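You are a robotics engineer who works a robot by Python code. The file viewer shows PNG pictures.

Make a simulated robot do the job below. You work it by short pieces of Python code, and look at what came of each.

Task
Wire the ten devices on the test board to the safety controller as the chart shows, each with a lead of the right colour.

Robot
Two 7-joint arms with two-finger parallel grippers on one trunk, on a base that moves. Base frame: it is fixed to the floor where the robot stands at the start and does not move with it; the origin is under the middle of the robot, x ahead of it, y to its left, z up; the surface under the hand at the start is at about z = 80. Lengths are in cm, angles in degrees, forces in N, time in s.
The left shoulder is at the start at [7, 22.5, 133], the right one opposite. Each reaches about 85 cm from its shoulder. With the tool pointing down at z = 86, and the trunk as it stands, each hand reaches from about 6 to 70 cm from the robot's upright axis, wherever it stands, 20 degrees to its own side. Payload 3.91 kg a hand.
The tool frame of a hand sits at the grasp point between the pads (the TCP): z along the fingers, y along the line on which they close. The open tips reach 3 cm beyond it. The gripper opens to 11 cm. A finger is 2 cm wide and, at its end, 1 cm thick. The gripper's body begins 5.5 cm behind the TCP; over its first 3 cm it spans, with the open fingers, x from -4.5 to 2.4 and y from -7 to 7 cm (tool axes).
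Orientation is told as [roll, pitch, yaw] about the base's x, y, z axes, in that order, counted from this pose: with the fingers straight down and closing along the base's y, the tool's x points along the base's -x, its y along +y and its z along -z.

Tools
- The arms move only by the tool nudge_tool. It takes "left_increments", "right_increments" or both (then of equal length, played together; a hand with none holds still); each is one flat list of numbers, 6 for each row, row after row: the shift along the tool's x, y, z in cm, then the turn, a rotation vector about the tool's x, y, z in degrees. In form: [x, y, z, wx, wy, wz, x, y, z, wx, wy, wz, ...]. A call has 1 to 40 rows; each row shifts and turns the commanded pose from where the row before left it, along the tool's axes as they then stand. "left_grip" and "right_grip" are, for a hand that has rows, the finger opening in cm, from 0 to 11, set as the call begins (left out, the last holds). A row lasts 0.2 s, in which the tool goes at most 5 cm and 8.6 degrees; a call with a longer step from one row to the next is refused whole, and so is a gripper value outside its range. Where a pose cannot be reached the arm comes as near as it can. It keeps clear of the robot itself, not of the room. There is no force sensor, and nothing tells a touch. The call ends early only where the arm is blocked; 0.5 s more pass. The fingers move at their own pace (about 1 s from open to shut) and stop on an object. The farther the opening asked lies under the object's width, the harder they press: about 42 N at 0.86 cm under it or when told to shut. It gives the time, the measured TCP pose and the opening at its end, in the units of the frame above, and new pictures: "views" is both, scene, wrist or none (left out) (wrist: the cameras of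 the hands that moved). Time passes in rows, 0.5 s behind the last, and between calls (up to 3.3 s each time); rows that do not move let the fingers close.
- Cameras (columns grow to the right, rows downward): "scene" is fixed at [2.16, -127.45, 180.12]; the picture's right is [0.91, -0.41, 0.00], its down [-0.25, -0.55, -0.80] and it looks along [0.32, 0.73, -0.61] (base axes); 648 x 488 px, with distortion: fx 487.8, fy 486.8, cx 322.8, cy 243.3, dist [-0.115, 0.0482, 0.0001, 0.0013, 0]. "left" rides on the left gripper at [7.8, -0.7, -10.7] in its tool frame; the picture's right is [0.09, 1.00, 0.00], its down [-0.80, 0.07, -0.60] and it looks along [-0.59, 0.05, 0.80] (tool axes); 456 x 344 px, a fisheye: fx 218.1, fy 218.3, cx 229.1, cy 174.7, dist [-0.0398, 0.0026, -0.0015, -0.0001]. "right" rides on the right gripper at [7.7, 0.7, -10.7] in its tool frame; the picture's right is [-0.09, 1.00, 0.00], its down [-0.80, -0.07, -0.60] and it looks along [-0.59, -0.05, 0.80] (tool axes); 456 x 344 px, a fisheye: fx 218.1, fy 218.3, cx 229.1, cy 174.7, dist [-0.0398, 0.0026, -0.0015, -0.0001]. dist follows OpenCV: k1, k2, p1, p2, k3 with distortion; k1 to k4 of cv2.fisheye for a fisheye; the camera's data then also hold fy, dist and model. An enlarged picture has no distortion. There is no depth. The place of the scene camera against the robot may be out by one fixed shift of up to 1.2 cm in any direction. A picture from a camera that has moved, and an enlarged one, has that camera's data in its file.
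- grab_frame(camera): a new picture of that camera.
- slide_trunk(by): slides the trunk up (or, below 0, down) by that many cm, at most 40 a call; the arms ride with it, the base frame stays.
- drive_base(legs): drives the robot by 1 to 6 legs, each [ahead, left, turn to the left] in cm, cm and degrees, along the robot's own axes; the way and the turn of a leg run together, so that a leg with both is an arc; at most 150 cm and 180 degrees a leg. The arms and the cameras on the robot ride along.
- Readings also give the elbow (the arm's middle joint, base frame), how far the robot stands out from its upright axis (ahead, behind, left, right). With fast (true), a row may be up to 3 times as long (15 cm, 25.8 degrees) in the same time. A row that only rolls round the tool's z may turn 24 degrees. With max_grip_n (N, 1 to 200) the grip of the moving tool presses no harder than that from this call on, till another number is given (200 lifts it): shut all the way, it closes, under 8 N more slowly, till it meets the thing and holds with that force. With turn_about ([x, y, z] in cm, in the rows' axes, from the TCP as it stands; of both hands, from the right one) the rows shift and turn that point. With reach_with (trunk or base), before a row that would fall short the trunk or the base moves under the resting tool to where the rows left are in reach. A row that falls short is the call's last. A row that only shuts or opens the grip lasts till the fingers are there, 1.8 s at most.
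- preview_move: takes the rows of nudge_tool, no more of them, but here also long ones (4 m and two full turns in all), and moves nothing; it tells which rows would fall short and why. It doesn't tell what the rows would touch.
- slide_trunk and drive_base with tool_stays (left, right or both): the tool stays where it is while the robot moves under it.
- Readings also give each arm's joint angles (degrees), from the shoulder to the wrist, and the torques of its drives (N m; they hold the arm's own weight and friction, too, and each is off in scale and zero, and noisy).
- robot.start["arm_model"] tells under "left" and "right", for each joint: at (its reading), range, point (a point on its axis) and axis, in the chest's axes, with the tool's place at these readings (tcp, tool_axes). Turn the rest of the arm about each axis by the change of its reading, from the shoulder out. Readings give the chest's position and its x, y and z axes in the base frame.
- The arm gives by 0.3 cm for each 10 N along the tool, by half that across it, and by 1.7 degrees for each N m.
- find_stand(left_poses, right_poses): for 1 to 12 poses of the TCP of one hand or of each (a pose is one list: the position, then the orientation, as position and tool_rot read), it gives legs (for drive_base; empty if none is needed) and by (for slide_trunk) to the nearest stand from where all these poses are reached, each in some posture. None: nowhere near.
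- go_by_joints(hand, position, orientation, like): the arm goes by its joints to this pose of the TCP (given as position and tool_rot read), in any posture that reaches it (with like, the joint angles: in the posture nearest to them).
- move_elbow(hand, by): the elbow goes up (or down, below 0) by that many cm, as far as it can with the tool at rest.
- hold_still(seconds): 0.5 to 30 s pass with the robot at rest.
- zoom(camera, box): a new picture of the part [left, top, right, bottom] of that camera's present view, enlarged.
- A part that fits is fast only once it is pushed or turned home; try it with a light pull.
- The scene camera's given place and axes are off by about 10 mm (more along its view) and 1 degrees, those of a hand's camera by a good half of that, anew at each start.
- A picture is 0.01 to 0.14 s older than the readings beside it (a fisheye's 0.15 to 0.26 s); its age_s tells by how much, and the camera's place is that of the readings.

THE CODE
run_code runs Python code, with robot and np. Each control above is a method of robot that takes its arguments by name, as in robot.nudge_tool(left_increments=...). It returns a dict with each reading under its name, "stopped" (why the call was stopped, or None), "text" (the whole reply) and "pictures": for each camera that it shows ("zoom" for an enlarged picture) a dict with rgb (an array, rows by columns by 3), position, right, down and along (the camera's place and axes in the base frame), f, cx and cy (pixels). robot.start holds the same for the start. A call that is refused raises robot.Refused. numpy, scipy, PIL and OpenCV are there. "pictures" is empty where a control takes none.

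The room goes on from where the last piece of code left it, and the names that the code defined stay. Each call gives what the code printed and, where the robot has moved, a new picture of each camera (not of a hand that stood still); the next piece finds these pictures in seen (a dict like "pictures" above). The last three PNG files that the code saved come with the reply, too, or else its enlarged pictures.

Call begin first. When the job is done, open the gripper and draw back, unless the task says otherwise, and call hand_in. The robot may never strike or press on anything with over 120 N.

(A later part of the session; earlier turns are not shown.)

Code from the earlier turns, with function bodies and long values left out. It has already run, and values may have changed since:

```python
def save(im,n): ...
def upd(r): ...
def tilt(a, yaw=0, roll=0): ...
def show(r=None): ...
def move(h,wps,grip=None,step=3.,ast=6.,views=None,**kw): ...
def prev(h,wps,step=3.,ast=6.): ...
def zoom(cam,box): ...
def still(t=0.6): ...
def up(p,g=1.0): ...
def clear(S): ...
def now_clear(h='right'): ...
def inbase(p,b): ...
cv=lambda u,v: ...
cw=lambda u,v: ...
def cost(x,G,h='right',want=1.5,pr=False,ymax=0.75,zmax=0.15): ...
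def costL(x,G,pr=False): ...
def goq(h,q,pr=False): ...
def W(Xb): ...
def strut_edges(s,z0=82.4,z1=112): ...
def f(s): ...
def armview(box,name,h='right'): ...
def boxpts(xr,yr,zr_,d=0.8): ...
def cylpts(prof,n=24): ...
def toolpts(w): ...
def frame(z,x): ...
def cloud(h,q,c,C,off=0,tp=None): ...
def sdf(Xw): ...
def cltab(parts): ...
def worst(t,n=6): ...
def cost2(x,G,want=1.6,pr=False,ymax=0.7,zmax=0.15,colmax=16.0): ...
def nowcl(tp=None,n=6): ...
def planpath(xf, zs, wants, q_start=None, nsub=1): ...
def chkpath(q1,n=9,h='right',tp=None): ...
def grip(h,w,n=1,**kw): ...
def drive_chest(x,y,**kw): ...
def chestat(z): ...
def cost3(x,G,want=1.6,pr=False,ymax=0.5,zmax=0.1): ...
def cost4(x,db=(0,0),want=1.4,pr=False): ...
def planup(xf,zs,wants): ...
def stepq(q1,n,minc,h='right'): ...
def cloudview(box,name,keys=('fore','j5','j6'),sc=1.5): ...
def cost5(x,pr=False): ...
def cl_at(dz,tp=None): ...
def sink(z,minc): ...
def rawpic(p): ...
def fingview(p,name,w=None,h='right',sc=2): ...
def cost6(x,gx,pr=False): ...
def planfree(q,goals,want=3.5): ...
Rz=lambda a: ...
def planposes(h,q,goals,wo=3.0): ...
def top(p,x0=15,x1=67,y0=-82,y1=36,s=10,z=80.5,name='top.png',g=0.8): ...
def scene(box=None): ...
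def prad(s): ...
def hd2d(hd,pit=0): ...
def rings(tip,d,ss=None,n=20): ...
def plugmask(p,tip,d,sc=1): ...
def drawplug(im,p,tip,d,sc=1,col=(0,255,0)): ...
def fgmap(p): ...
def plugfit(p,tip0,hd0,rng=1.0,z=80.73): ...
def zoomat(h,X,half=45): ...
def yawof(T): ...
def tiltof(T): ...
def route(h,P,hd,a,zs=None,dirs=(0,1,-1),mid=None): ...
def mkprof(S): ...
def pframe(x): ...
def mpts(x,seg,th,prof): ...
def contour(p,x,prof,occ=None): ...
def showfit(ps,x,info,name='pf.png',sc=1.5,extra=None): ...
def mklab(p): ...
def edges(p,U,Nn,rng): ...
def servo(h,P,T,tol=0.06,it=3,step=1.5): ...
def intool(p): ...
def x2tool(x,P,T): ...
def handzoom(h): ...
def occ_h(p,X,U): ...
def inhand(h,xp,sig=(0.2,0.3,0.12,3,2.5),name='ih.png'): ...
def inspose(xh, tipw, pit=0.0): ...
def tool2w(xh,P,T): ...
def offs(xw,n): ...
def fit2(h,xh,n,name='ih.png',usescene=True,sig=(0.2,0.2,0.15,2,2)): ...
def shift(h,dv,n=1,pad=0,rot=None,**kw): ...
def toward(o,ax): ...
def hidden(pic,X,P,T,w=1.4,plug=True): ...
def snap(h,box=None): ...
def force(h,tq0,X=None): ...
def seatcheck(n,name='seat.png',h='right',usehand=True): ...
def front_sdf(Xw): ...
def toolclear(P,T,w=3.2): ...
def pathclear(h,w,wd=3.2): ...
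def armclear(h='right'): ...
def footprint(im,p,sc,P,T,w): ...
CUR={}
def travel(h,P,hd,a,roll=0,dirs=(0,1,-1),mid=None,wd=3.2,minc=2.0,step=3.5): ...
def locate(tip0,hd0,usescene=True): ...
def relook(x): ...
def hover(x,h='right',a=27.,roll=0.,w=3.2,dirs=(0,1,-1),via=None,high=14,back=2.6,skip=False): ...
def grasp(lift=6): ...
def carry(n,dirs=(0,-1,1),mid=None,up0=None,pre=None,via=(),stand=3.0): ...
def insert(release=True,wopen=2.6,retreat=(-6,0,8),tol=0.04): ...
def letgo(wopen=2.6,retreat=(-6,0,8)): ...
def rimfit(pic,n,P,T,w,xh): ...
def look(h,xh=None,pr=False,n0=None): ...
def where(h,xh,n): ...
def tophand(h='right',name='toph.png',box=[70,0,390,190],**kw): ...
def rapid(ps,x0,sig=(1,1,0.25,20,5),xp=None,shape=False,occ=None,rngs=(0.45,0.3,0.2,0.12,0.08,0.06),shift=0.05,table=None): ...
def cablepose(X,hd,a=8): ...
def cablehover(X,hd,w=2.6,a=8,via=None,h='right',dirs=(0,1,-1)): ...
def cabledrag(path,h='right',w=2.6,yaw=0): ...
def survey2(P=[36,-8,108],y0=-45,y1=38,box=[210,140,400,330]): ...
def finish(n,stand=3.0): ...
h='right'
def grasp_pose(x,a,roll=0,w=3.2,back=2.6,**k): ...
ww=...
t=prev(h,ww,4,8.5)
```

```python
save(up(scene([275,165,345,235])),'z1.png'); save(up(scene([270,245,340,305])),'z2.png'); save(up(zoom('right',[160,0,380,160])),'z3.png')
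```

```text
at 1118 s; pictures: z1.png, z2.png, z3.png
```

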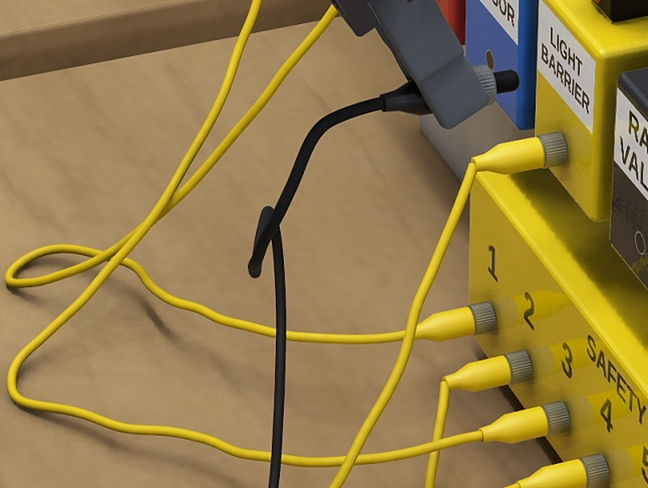

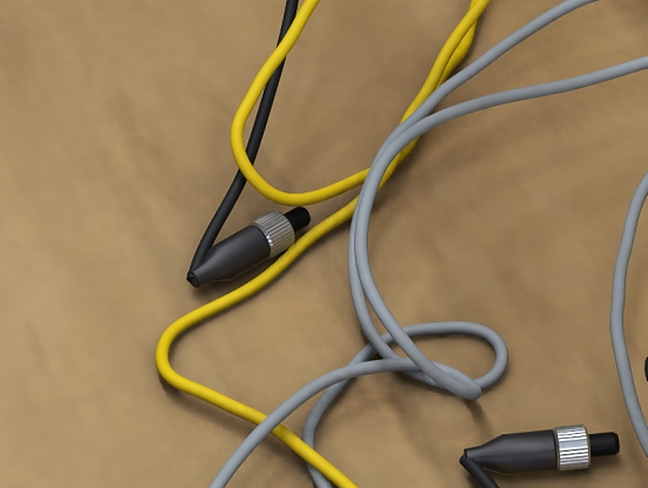

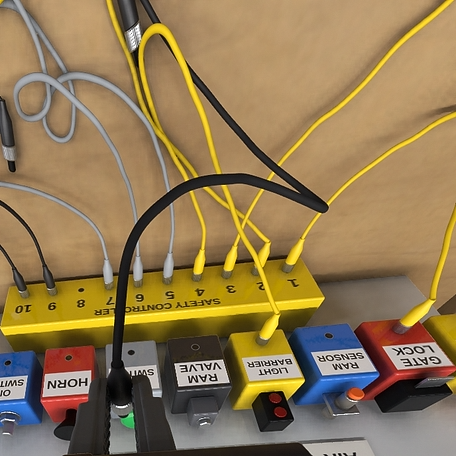

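```python
ww=[(np.array([43,-8,130.]),tilt(28,5)),(np.array([39,12,140.]),tilt(30,22))]
t=prev(h,ww,4,8.5); print(t,pathclear(h,ww,1.4))
if 'every' in t: move(h,ww,step=1.5); still(1.0)
show(); save(up(scene([190,110,390,310])),'z1.png')
```

```text
every row is in reach {'fing/dev': 14.41}
left [33.23, 70.64, 129.59] [-2.5, -26.9, 26.6] w 10.99 q [40.0, 115.1, -38.5, 112.2, -62.5, 5.4, 127.5] el [-7.08, 66.16, 154.36]
right [38.72, 11.87, 139.97] [0.4, -30.0, 22.1] w 1.37 q [135.1, 33.6, -100.8, 118.7, -70.9, 12.4, 157.9] el [18.48, -21.13, 162.77]
t 1127.0 base [-7.06, 15.82, 0.3] chest [-7.08, 16.14, 144.43] stopped None
at 1127 s; pictures: scene, right, z1.png
```

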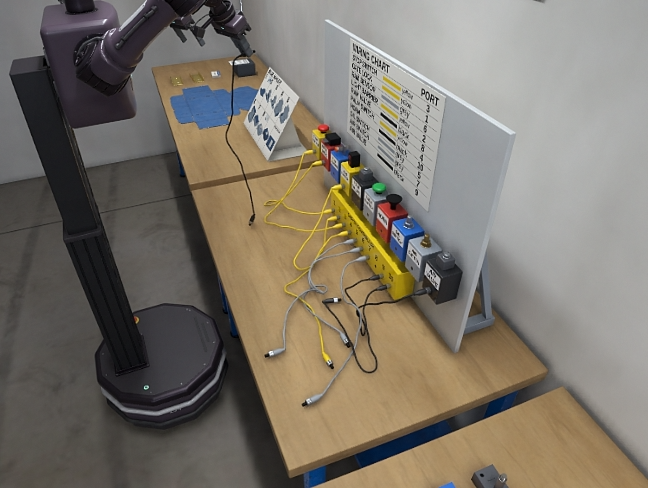

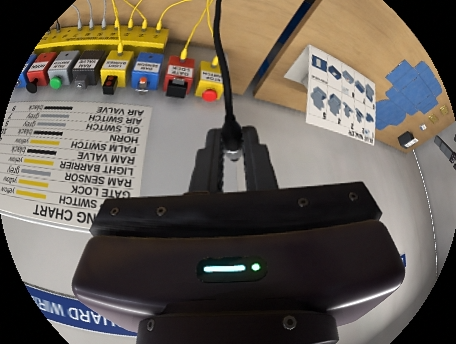

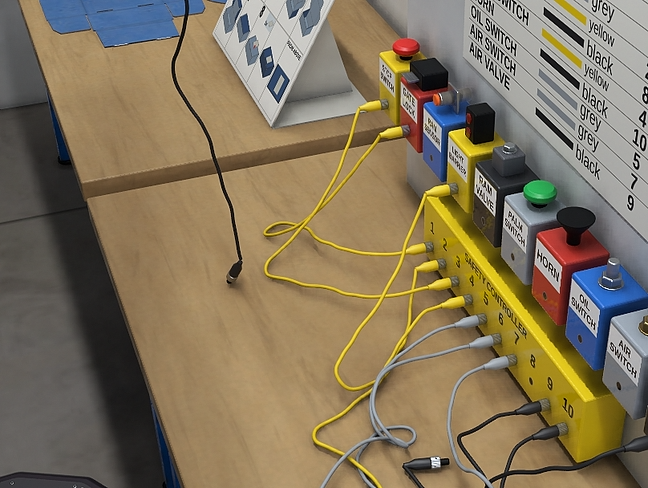

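```python
ww=[(np.array([38,10,128.]),tilt(28,20)),(np.array([38,6,114.]),tilt(28,14))]
t=prev(h,ww,4,8.5); print(t,pathclear(h,ww,1.4))
if 'every' in t: move(h,ww,step=1.2); still(1.0)
show(); save(up(scene([190,110,390,310])),'z1.png')
```

```text
every row is in reach {'fing/plugs': 21.83}
left [33.23, 70.65, 129.59] [-2.5, -26.9, 26.6] w 10.99 q [40.1, 115.1, -39.0, 112.3, -62.1, 5.3, 127.5] el [-7.18, 66.12, 154.68]
right [37.89, 5.76, 114.2] [-0.1, -27.8, 13.8] w 1.37 q [105.5, 37.8, -120.9, 123.8, -54.9, -27.3, 156.3] el [23.97, -23.4, 150.0]
t 1135.0 base [-7.06, 15.82, 0.3] chest [-7.06, 16.22, 144.65] stopped None
at 1135 s; pictures: scene, right, z1.png
```

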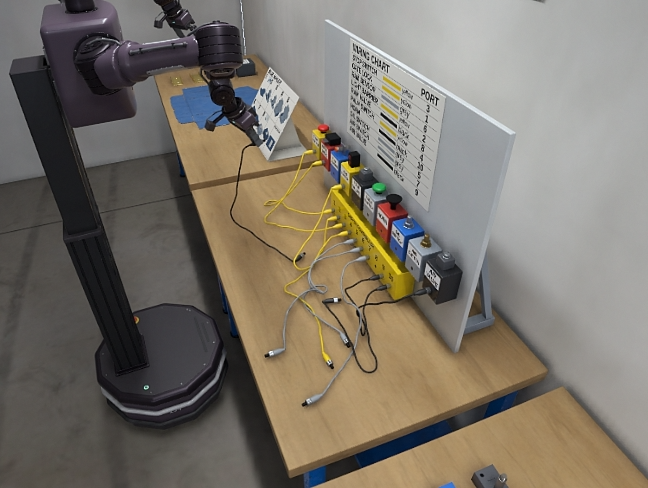

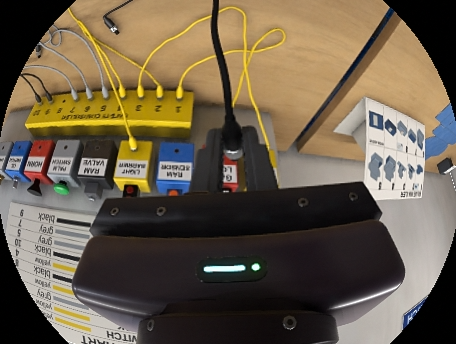

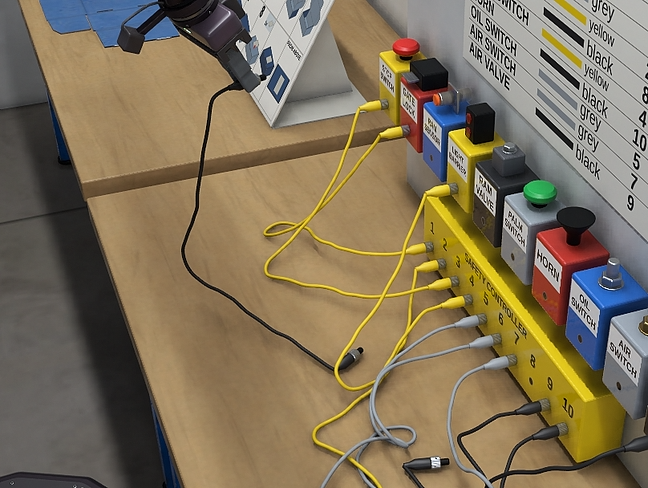

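```python
ww=[(np.array([42,4,100.]),tilt(28,12))]
move(h,ww,step=1.5); r=upd(robot.slide_trunk(by=-13,tool_stays='right')); print(r['stopped']); still(0.7); save(up(scene([190,130,390,330])),'z1.png')
ww=[(np.array([40,-12,97.]),tilt(28,0))]; move(h,ww,step=1.5); drive_chest(-7,4,tool_stays='right'); still(0.7)
show(); save(up(scene([200,150,400,350])),'z2.png')
```

```text
None
left [33.36, 58.65, 116.66] [-2.7, -26.8, 26.6] w 10.99 q [39.8, 115.1, -38.7, 112.1, -62.1, 5.4, 127.5] el [-6.95, 54.39, 141.31]
right [40.1, -11.63, 97.12] [-0.3, -28.0, 0.0] w 1.37 q [94.8, 44.6, -117.0, 118.0, -57.2, -34.2, 157.7] el [22.67, -38.12, 132.46]
t 1147.9 base [-7.56, 4.01, 0.4] chest [-6.97, 4.14, 131.41] stopped None
at 1148 s; pictures: scene, right, left, z1.png, z2.png
```

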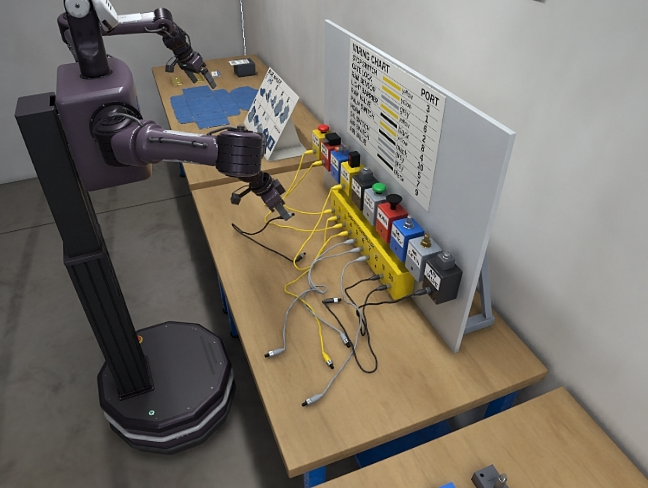

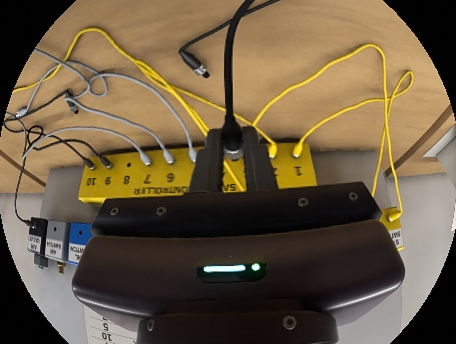

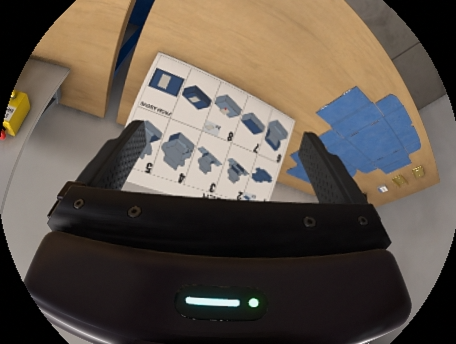

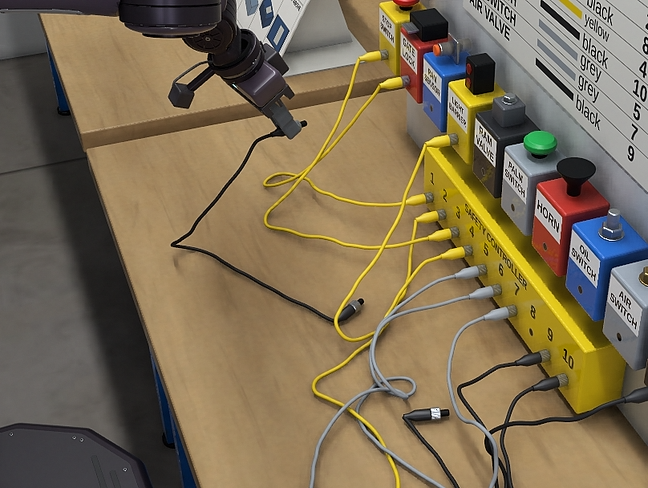

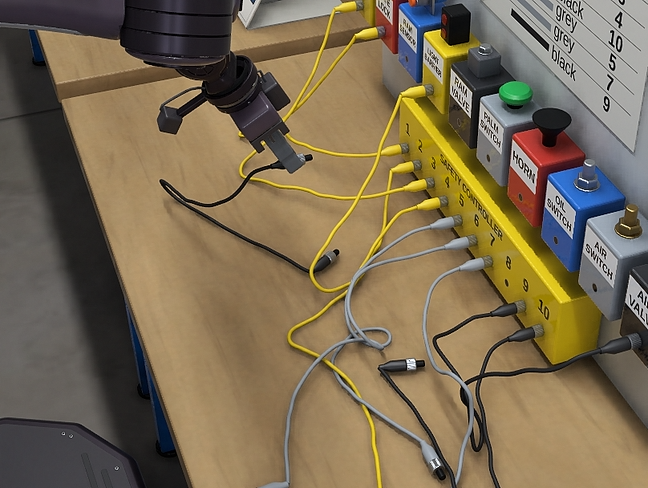

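```python
move(h,[(np.array([41,-29,95.]),tilt(28,-2))],step=1.5); drive_chest(-7,-12,tool_stays='right')
move(h,[(np.array([50.5,-33,91.]),tilt(27,-2))],step=1.5); finish('p8'); save(up(scene([200,170,400,370])),'z2.png')
```

```text
arm {'j6/dev': 11.8, 'j5/dev': 13.11} [77.7, 34.8, -114.1, 75.6, -36.0, -22.0, 130.1] w 1.37
holes 1 e [ 0.01  0.03 -0.   -0.02  0.01  0.  ] inl 0.87 inhand [ 4.09  0.02 -2.34  0.32  2.04] off [-2.81  0.04 -0.17  0.39  0.51]
at 1160 s; pictures: scene, right, left, pre.png, z2.png
```

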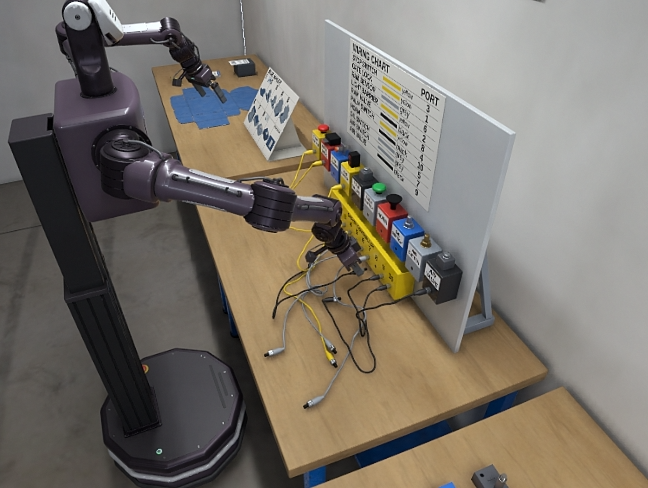

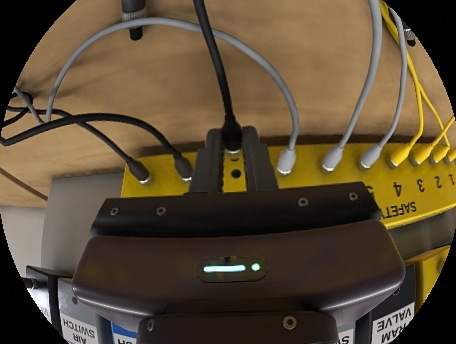

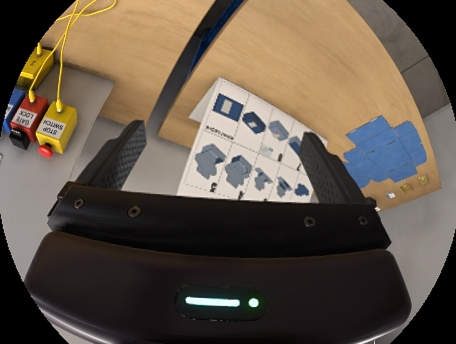

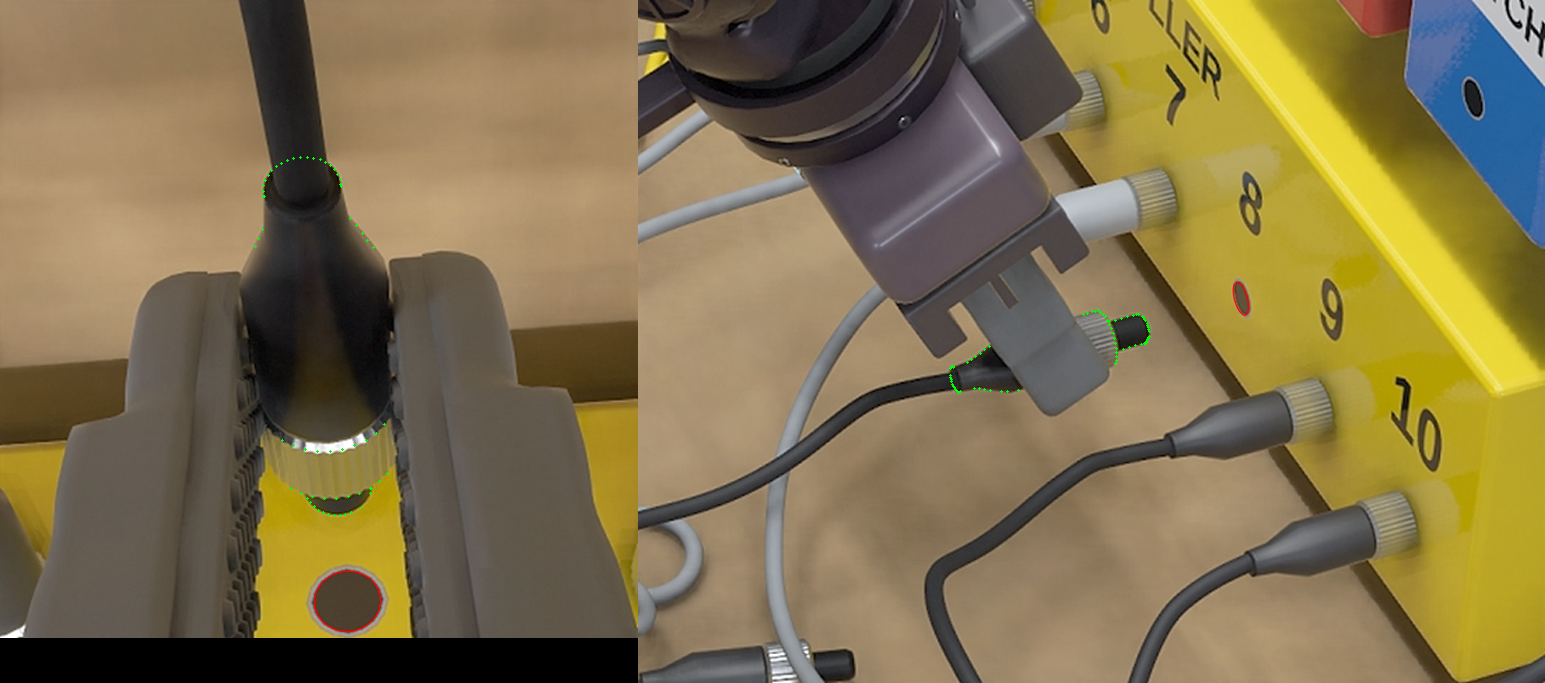

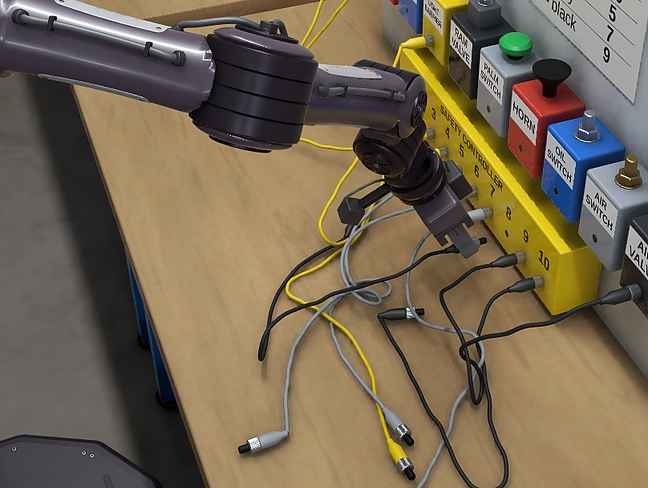

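```python
ok=insert(wopen=2.4,retreat=(-7,0,9)); print(ok)
if ok: survey2([33,-36,108],-78,4,[230,200,440,430])
```

```text
align [-0.57  0.    0.13 -0.09 -0.2 ] 1R [-0.    0.03  0.  ]
align [-0.6   0.05 -0.05 -0.04 -0.17] 1R [-0.09  0.01  0.  ]
align [-0.62 -0.07  0.   -0.11 -0.14] 1R [-0.04  0.06  0.  ]
align [-0.73  0.    0.05  0.01 -0.16] 1R [0.01 0.07 0.  ]
align [-0.73  0.    0.05  0.01 -0.16] 1R [0.01 0.07 0.  ]
align [-0.73  0.    0.05  0.02 -0.16] 1R [0.01 0.07 0.  ]
enter [ 0.31  0.03 -0.07  0.08 -0.35] 1R [ 4.4 -1.2 -0.9]
push [ 0.74  0.15 -0.08  0.1  -0.51] 0 [13.9  0.2 -6.8]
push [ 1.12  0.1  -0.1   0.02 -0.74] 0 [15.5  0.4 -7.6]
push [ 1.16  0.03 -0.1   0.11 -0.97] 0 [ 23.    0.6 -11. ]
relax [ 1.17  0.13 -0.17 -0.03 -0.44] 0 [ 6.8  0.8 -3.7]
p8 seat [ 1.05 -0.    0.02 -0.49  0.94] 0.83
True
at 1182 s; pictures: scene, right, seat.png, weave.png, toph.png
```

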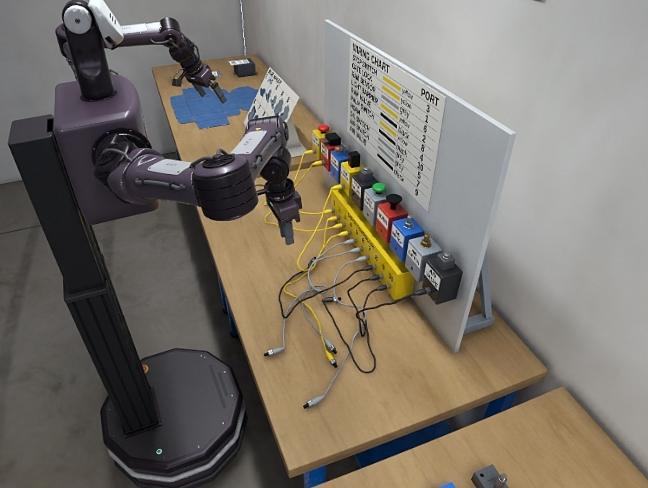

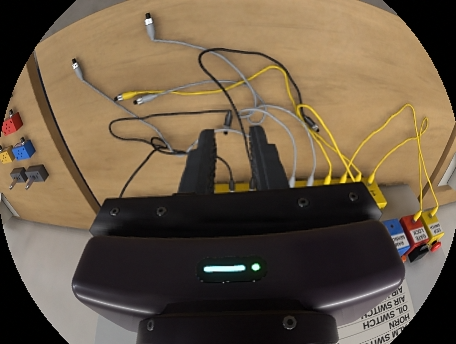

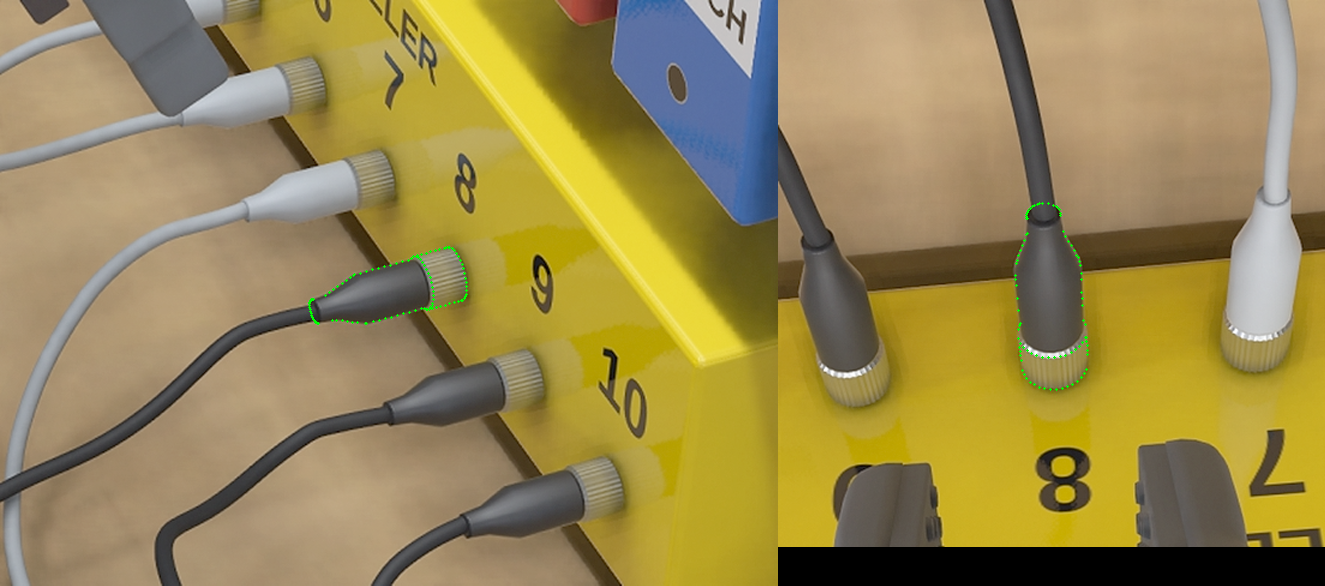

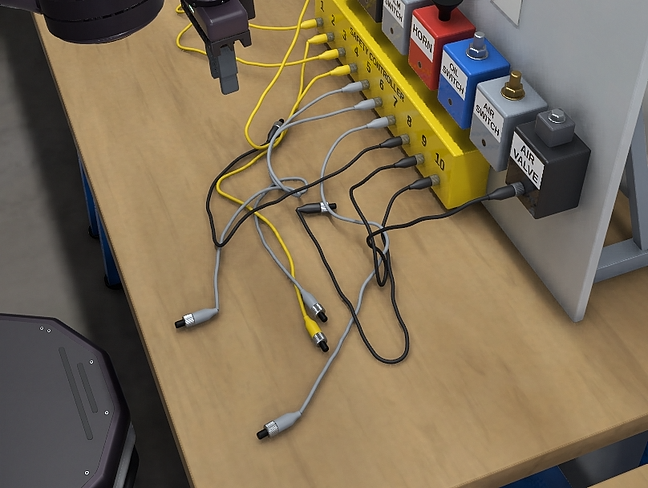

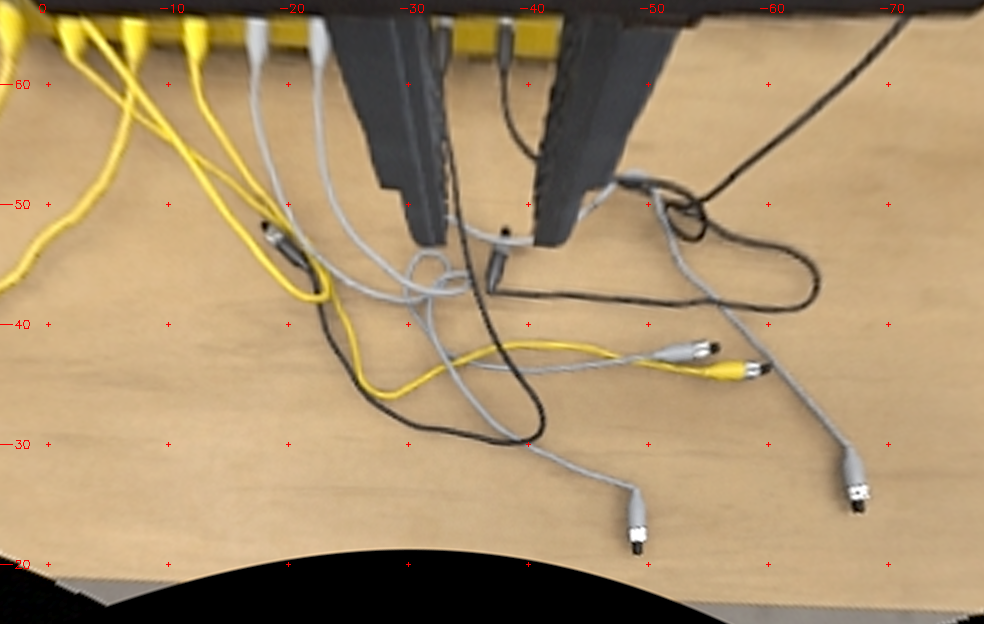

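```python
drive_chest(-7,0); move(h,[(np.array([42,-22,100.]),tilt(5,0))]); still(0.8)
p=zoomat('right',[39,-24,80.5],85); top(p,24,52,-42,-8,26,name='toph.png'); save(up(zoomat('scene',[42,-24,81],42)),'z1.png')
```

```text
at 1186 s; pictures: scene, right, left, toph.png, z1.png
```

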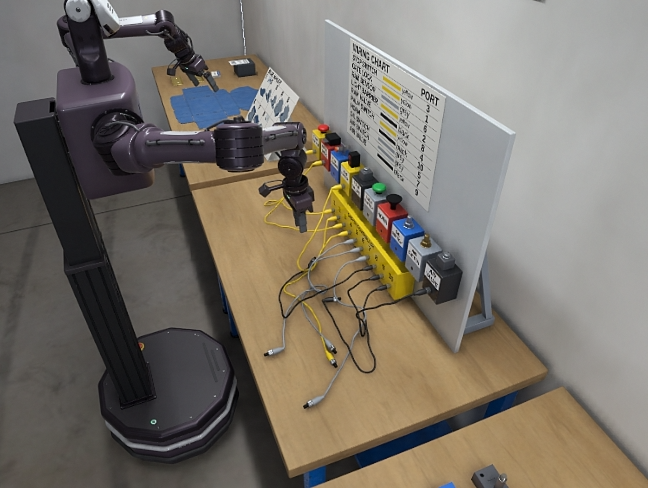

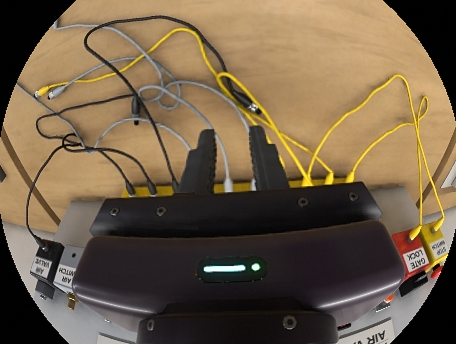

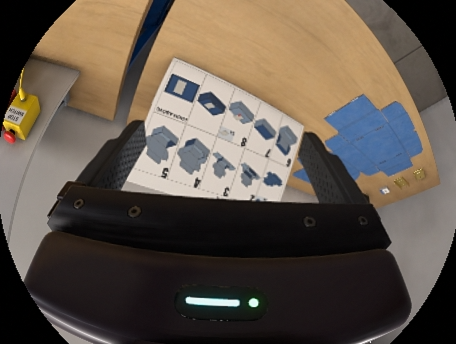

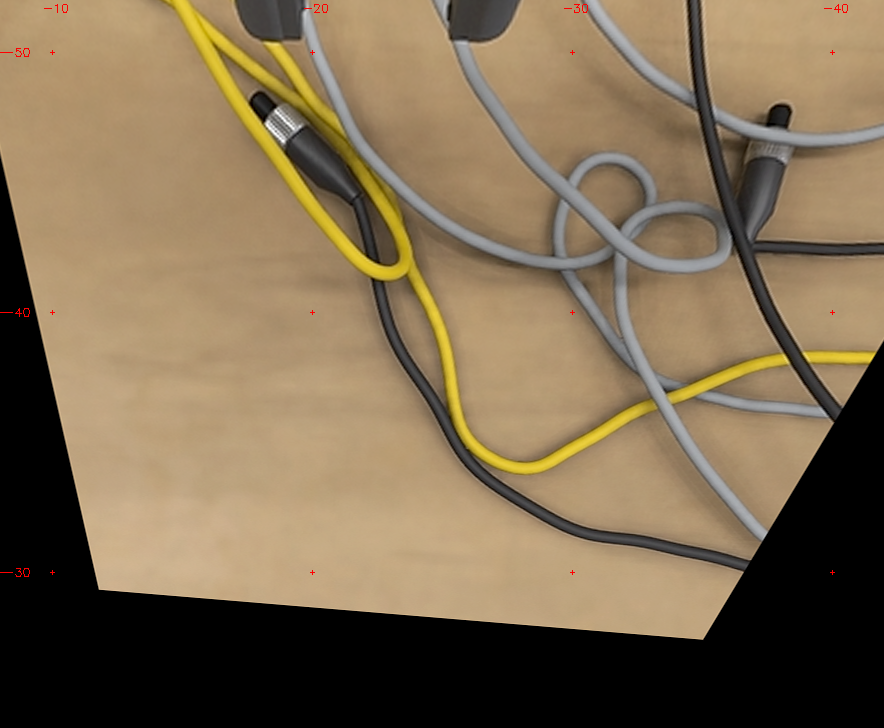

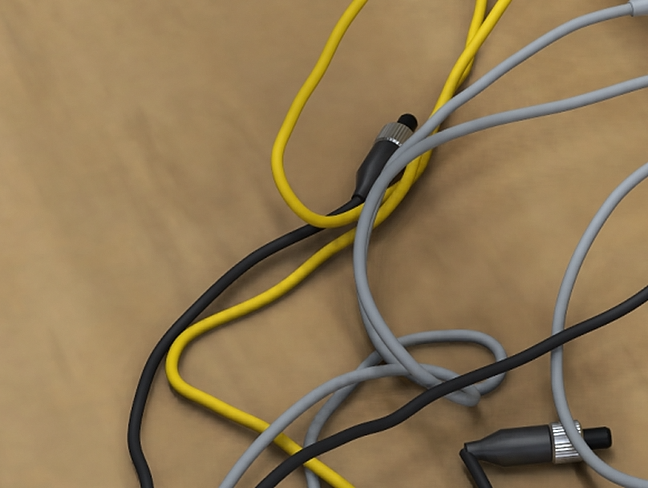

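```python
p=cablehover([38.6,-23.2],24,w=1.6,via=[37,-23.5,95])
```

```text
{'body/table': 8.96, 'body/plugs': 15.67}
at 1189 s; pictures: scene, right, hover.png
```

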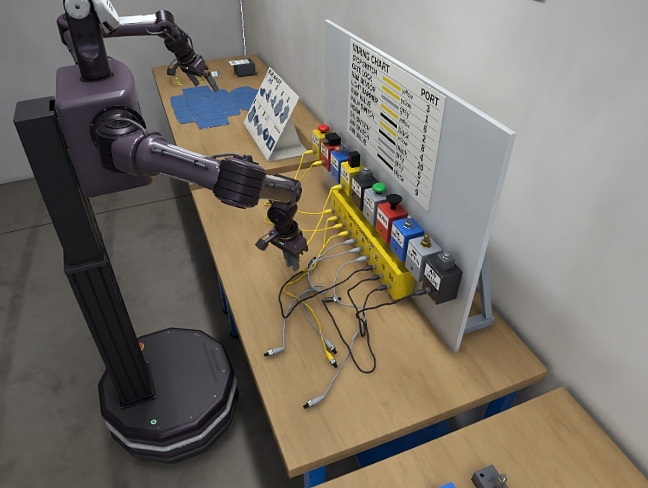

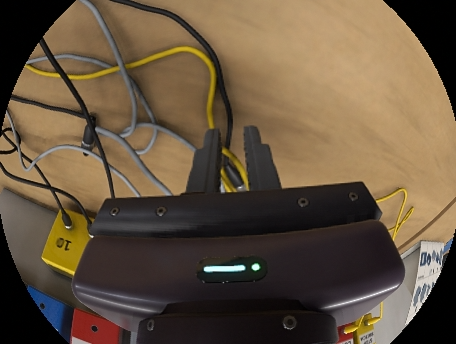

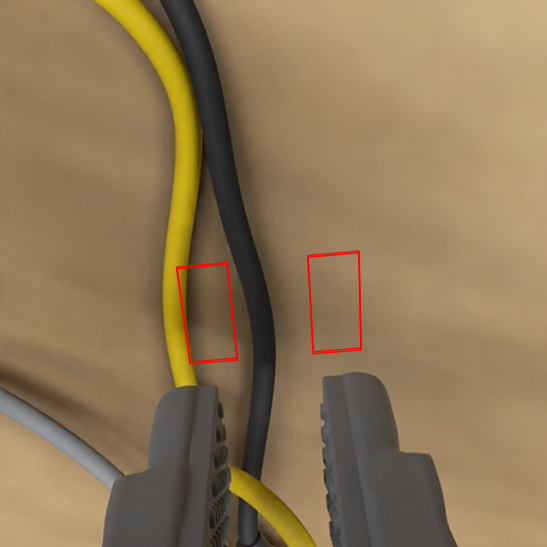

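```python
CUR['Pc']=CUR['Pc']+0.4*hd2d(24)+0.1*hd2d(114)
cabledrag([[-0.5,0.5,0.4],[-4,1.5,0.6],[-4,6,0.6],[-3,11,0.6],[-8,10.5,0.4],[-12.5,10,0.1]],w=1.8,yaw=48)
p=zoomat('right',[33,-16,80.5],100); top(p,18,48,-42,2,22,name='toph.png'); save(up(zoomat('scene',[36,-22,81],60)),'z1.png')
```

```text
at [0.01 0.18 0.42] [ 0.8  0.3 -8.1]
w 0.01
w 0.01 F [-2.9  1.5 -1.2]
at 1200 s; pictures: scene, right, toph.png, z1.png
```

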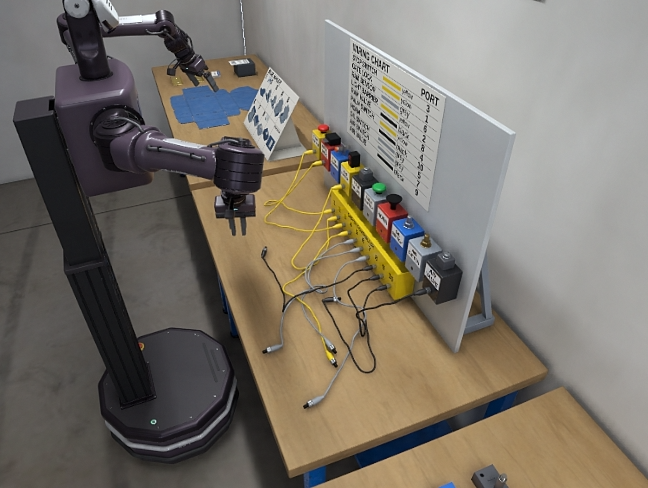

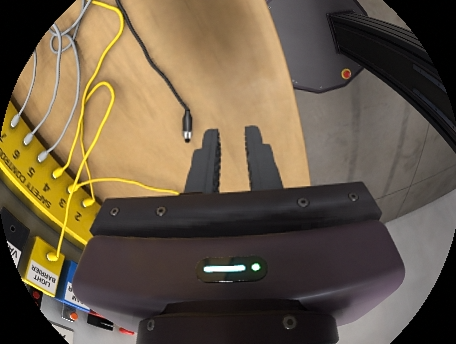

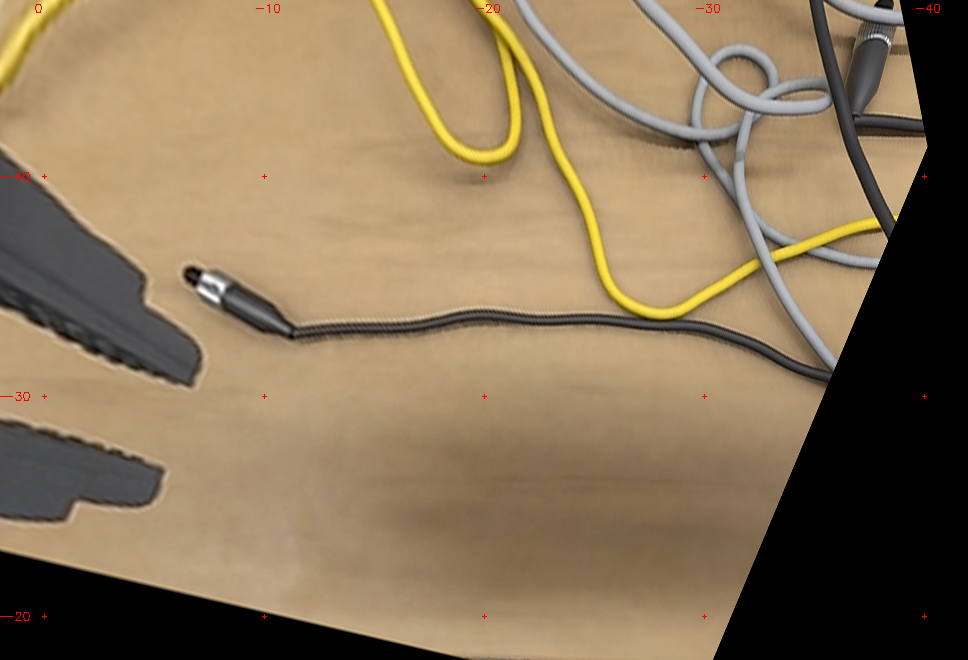

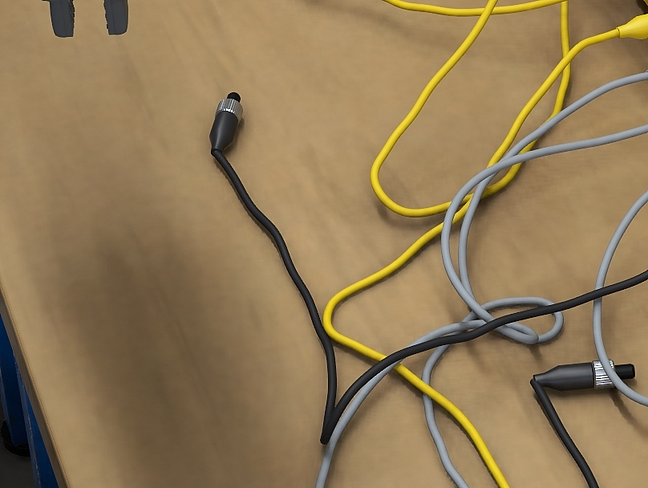

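```python
x=locate([35.7,-6.4],58); x=hover(x,a=28,roll=0,w=3.0,via=[31,-12,95],dirs=(0,))
```

```text
scene fit [35.54 -6.71 80.71 60.23  0.51] 0.71 0.83
grasp clearance {'body/table': 7.03, 'j6/table': 16.21, 'body/plugs': 19.74}
arm {'j6/table': 20.84, 'j6/plugs': 26.05} [75.6, 51.9, -116.2, 112.8, -27.6, -17.9, 76.2]
hover fit [35.63 -6.51 80.69 60.    0.08] 0.88
at 1204 s; pictures: scene, right, hover.png
```

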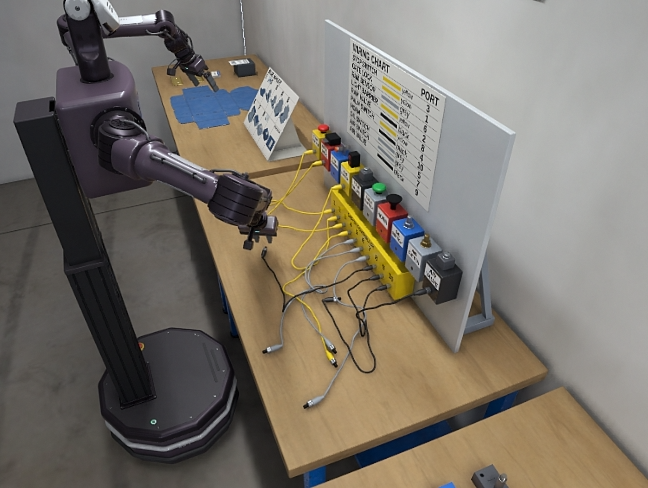

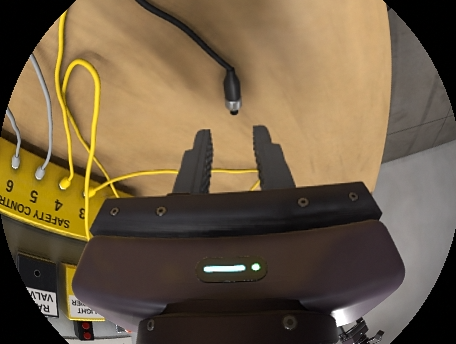

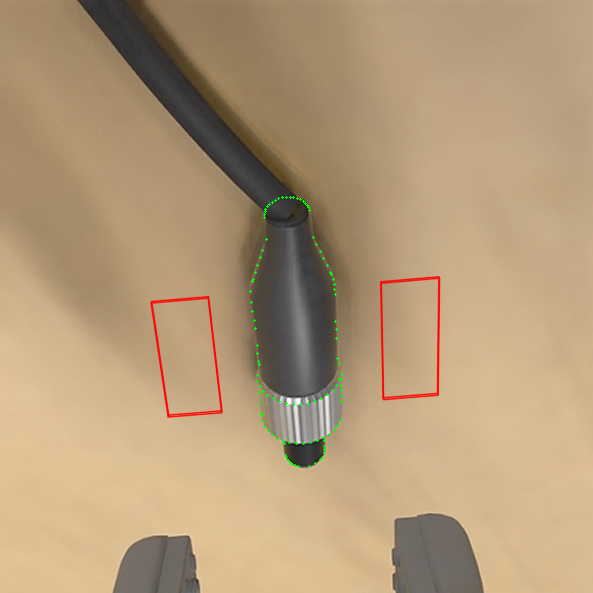

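```python
if grasp(5): carry('RAMV',up0=[34,-13,101],pre=[46,-18,104],dirs=(0,))
```

```text
h0 0.17 F down [-0.7 -1.1  1.5] width 1.34 1.33 prior [ 4.09  0.03 -2.34  0.3   1.93] inhand [ 4.07  0.02 -2.37  0.26  1.75] 0.9
arm {'j6/dev': 13.54, 'j6/board': 17.9} [92.4, 37.2, -104.9, 88.2, -58.9, -20.1, 140.7] w 1.34
holes 4 e [ 0.   -0.1   0.09  0.04 -0.01  0.04] inl 0.87 inhand [ 4.21  0.03 -2.44  0.49  2.24] off [-2.81  0.12  0.06  0.57  0.39]
at 1216 s; pictures: scene, right, ih.png, pre.png
```

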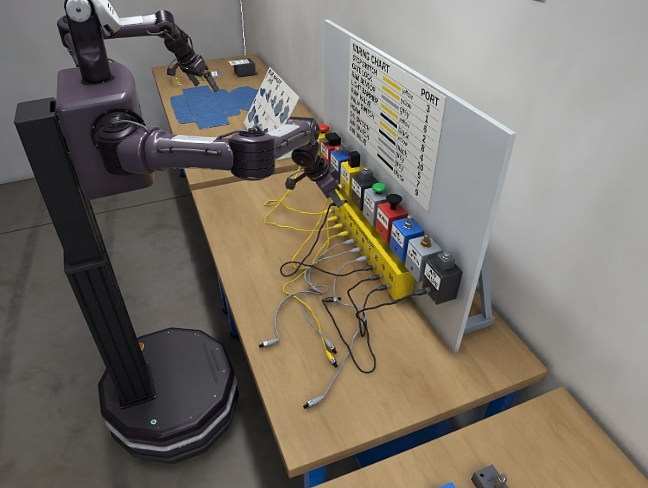

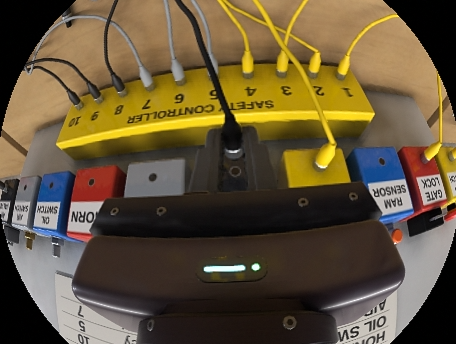

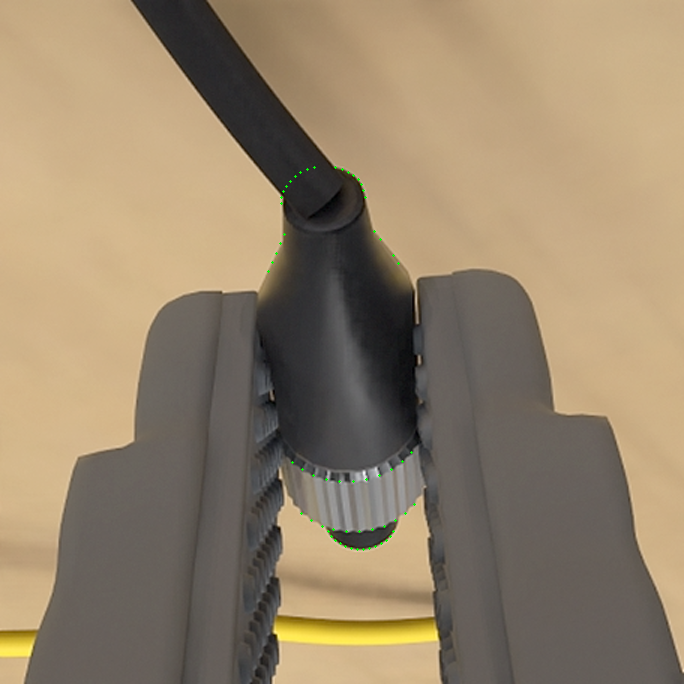

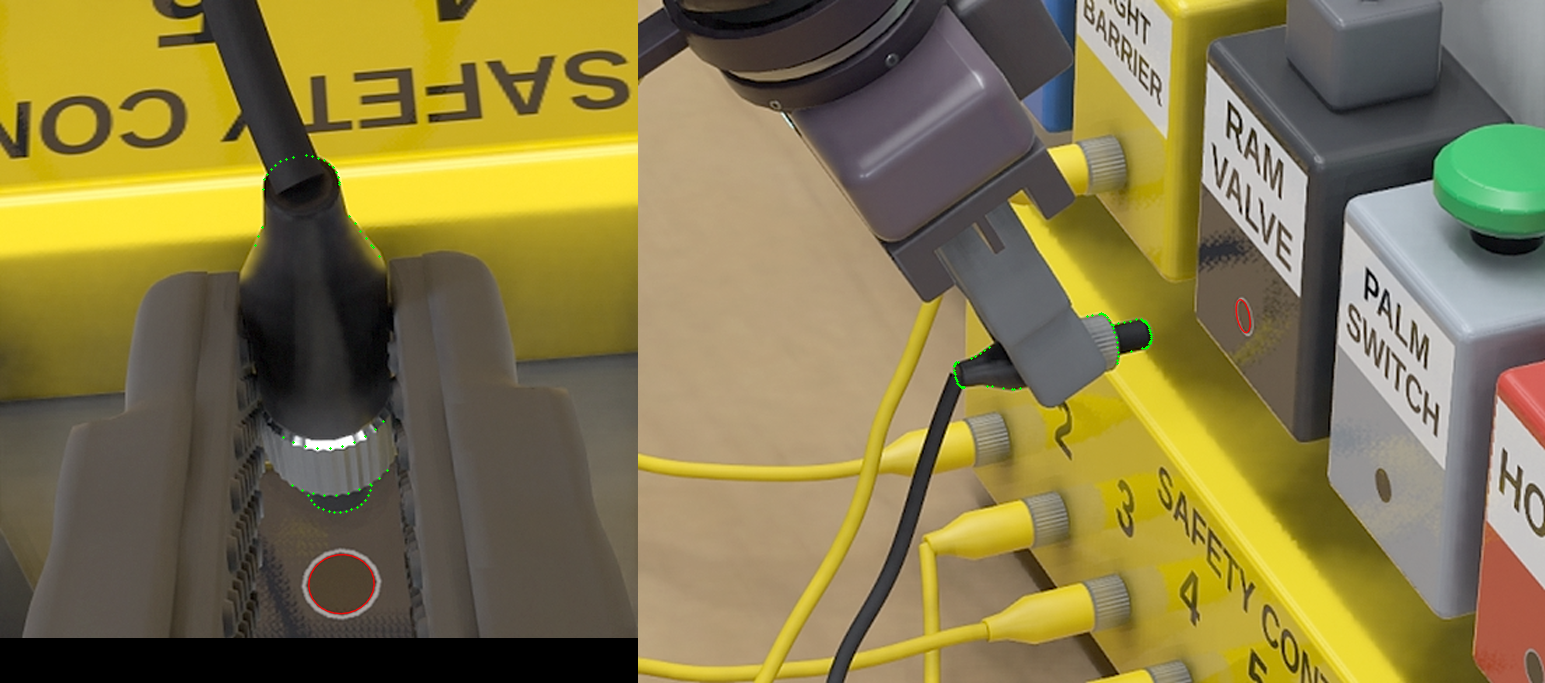

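```python
ok=insert(retreat=(-8,0,5)); print(ok)
if ok: survey2([33,-32,108],-78,4,[230,200,440,430])
```

```text
align [-0.6  -0.09 -0.08 -0.46  0.16] 4R [-0.09  0.04  0.  ]
align [-0.63 -0.03  0.05 -0.4   0.18] 4R [-0.05  0.    0.04]
align [-0.63  0.02 -0.03 -0.42  0.11] 4R [ 0.02  0.01 -0.06]
enter [ 0.32  0.01 -0.04 -0.41 -0.04] 4R [4.1 0.9 0.1]
push [ 1.07  0.   -0.05 -0.5   0.18] 2 [0.2 1.7 0.6]
push [ 1.1   0.04 -0.05 -0.56 -0.45] 2 [12.   3.7 -3.5]
push [ 1.17  0.03 -0.06 -0.43 -0.62] 2 [19.8  4.2 -5.3]
push [ 1.26 -0.01 -0.11 -0.25 -0.88] 1 [27.1  6.3 -9. ]
relax [ 1.2   0.02 -0.08 -0.34 -0.24] 2 [ 8.7  4.9 -3.3]
RAMV seat [ 1.16  0.03 -0.02 -0.47  0.03] 0.71
True
at 1238 s; pictures: scene, right, seat.png, weave.png, toph.png
```

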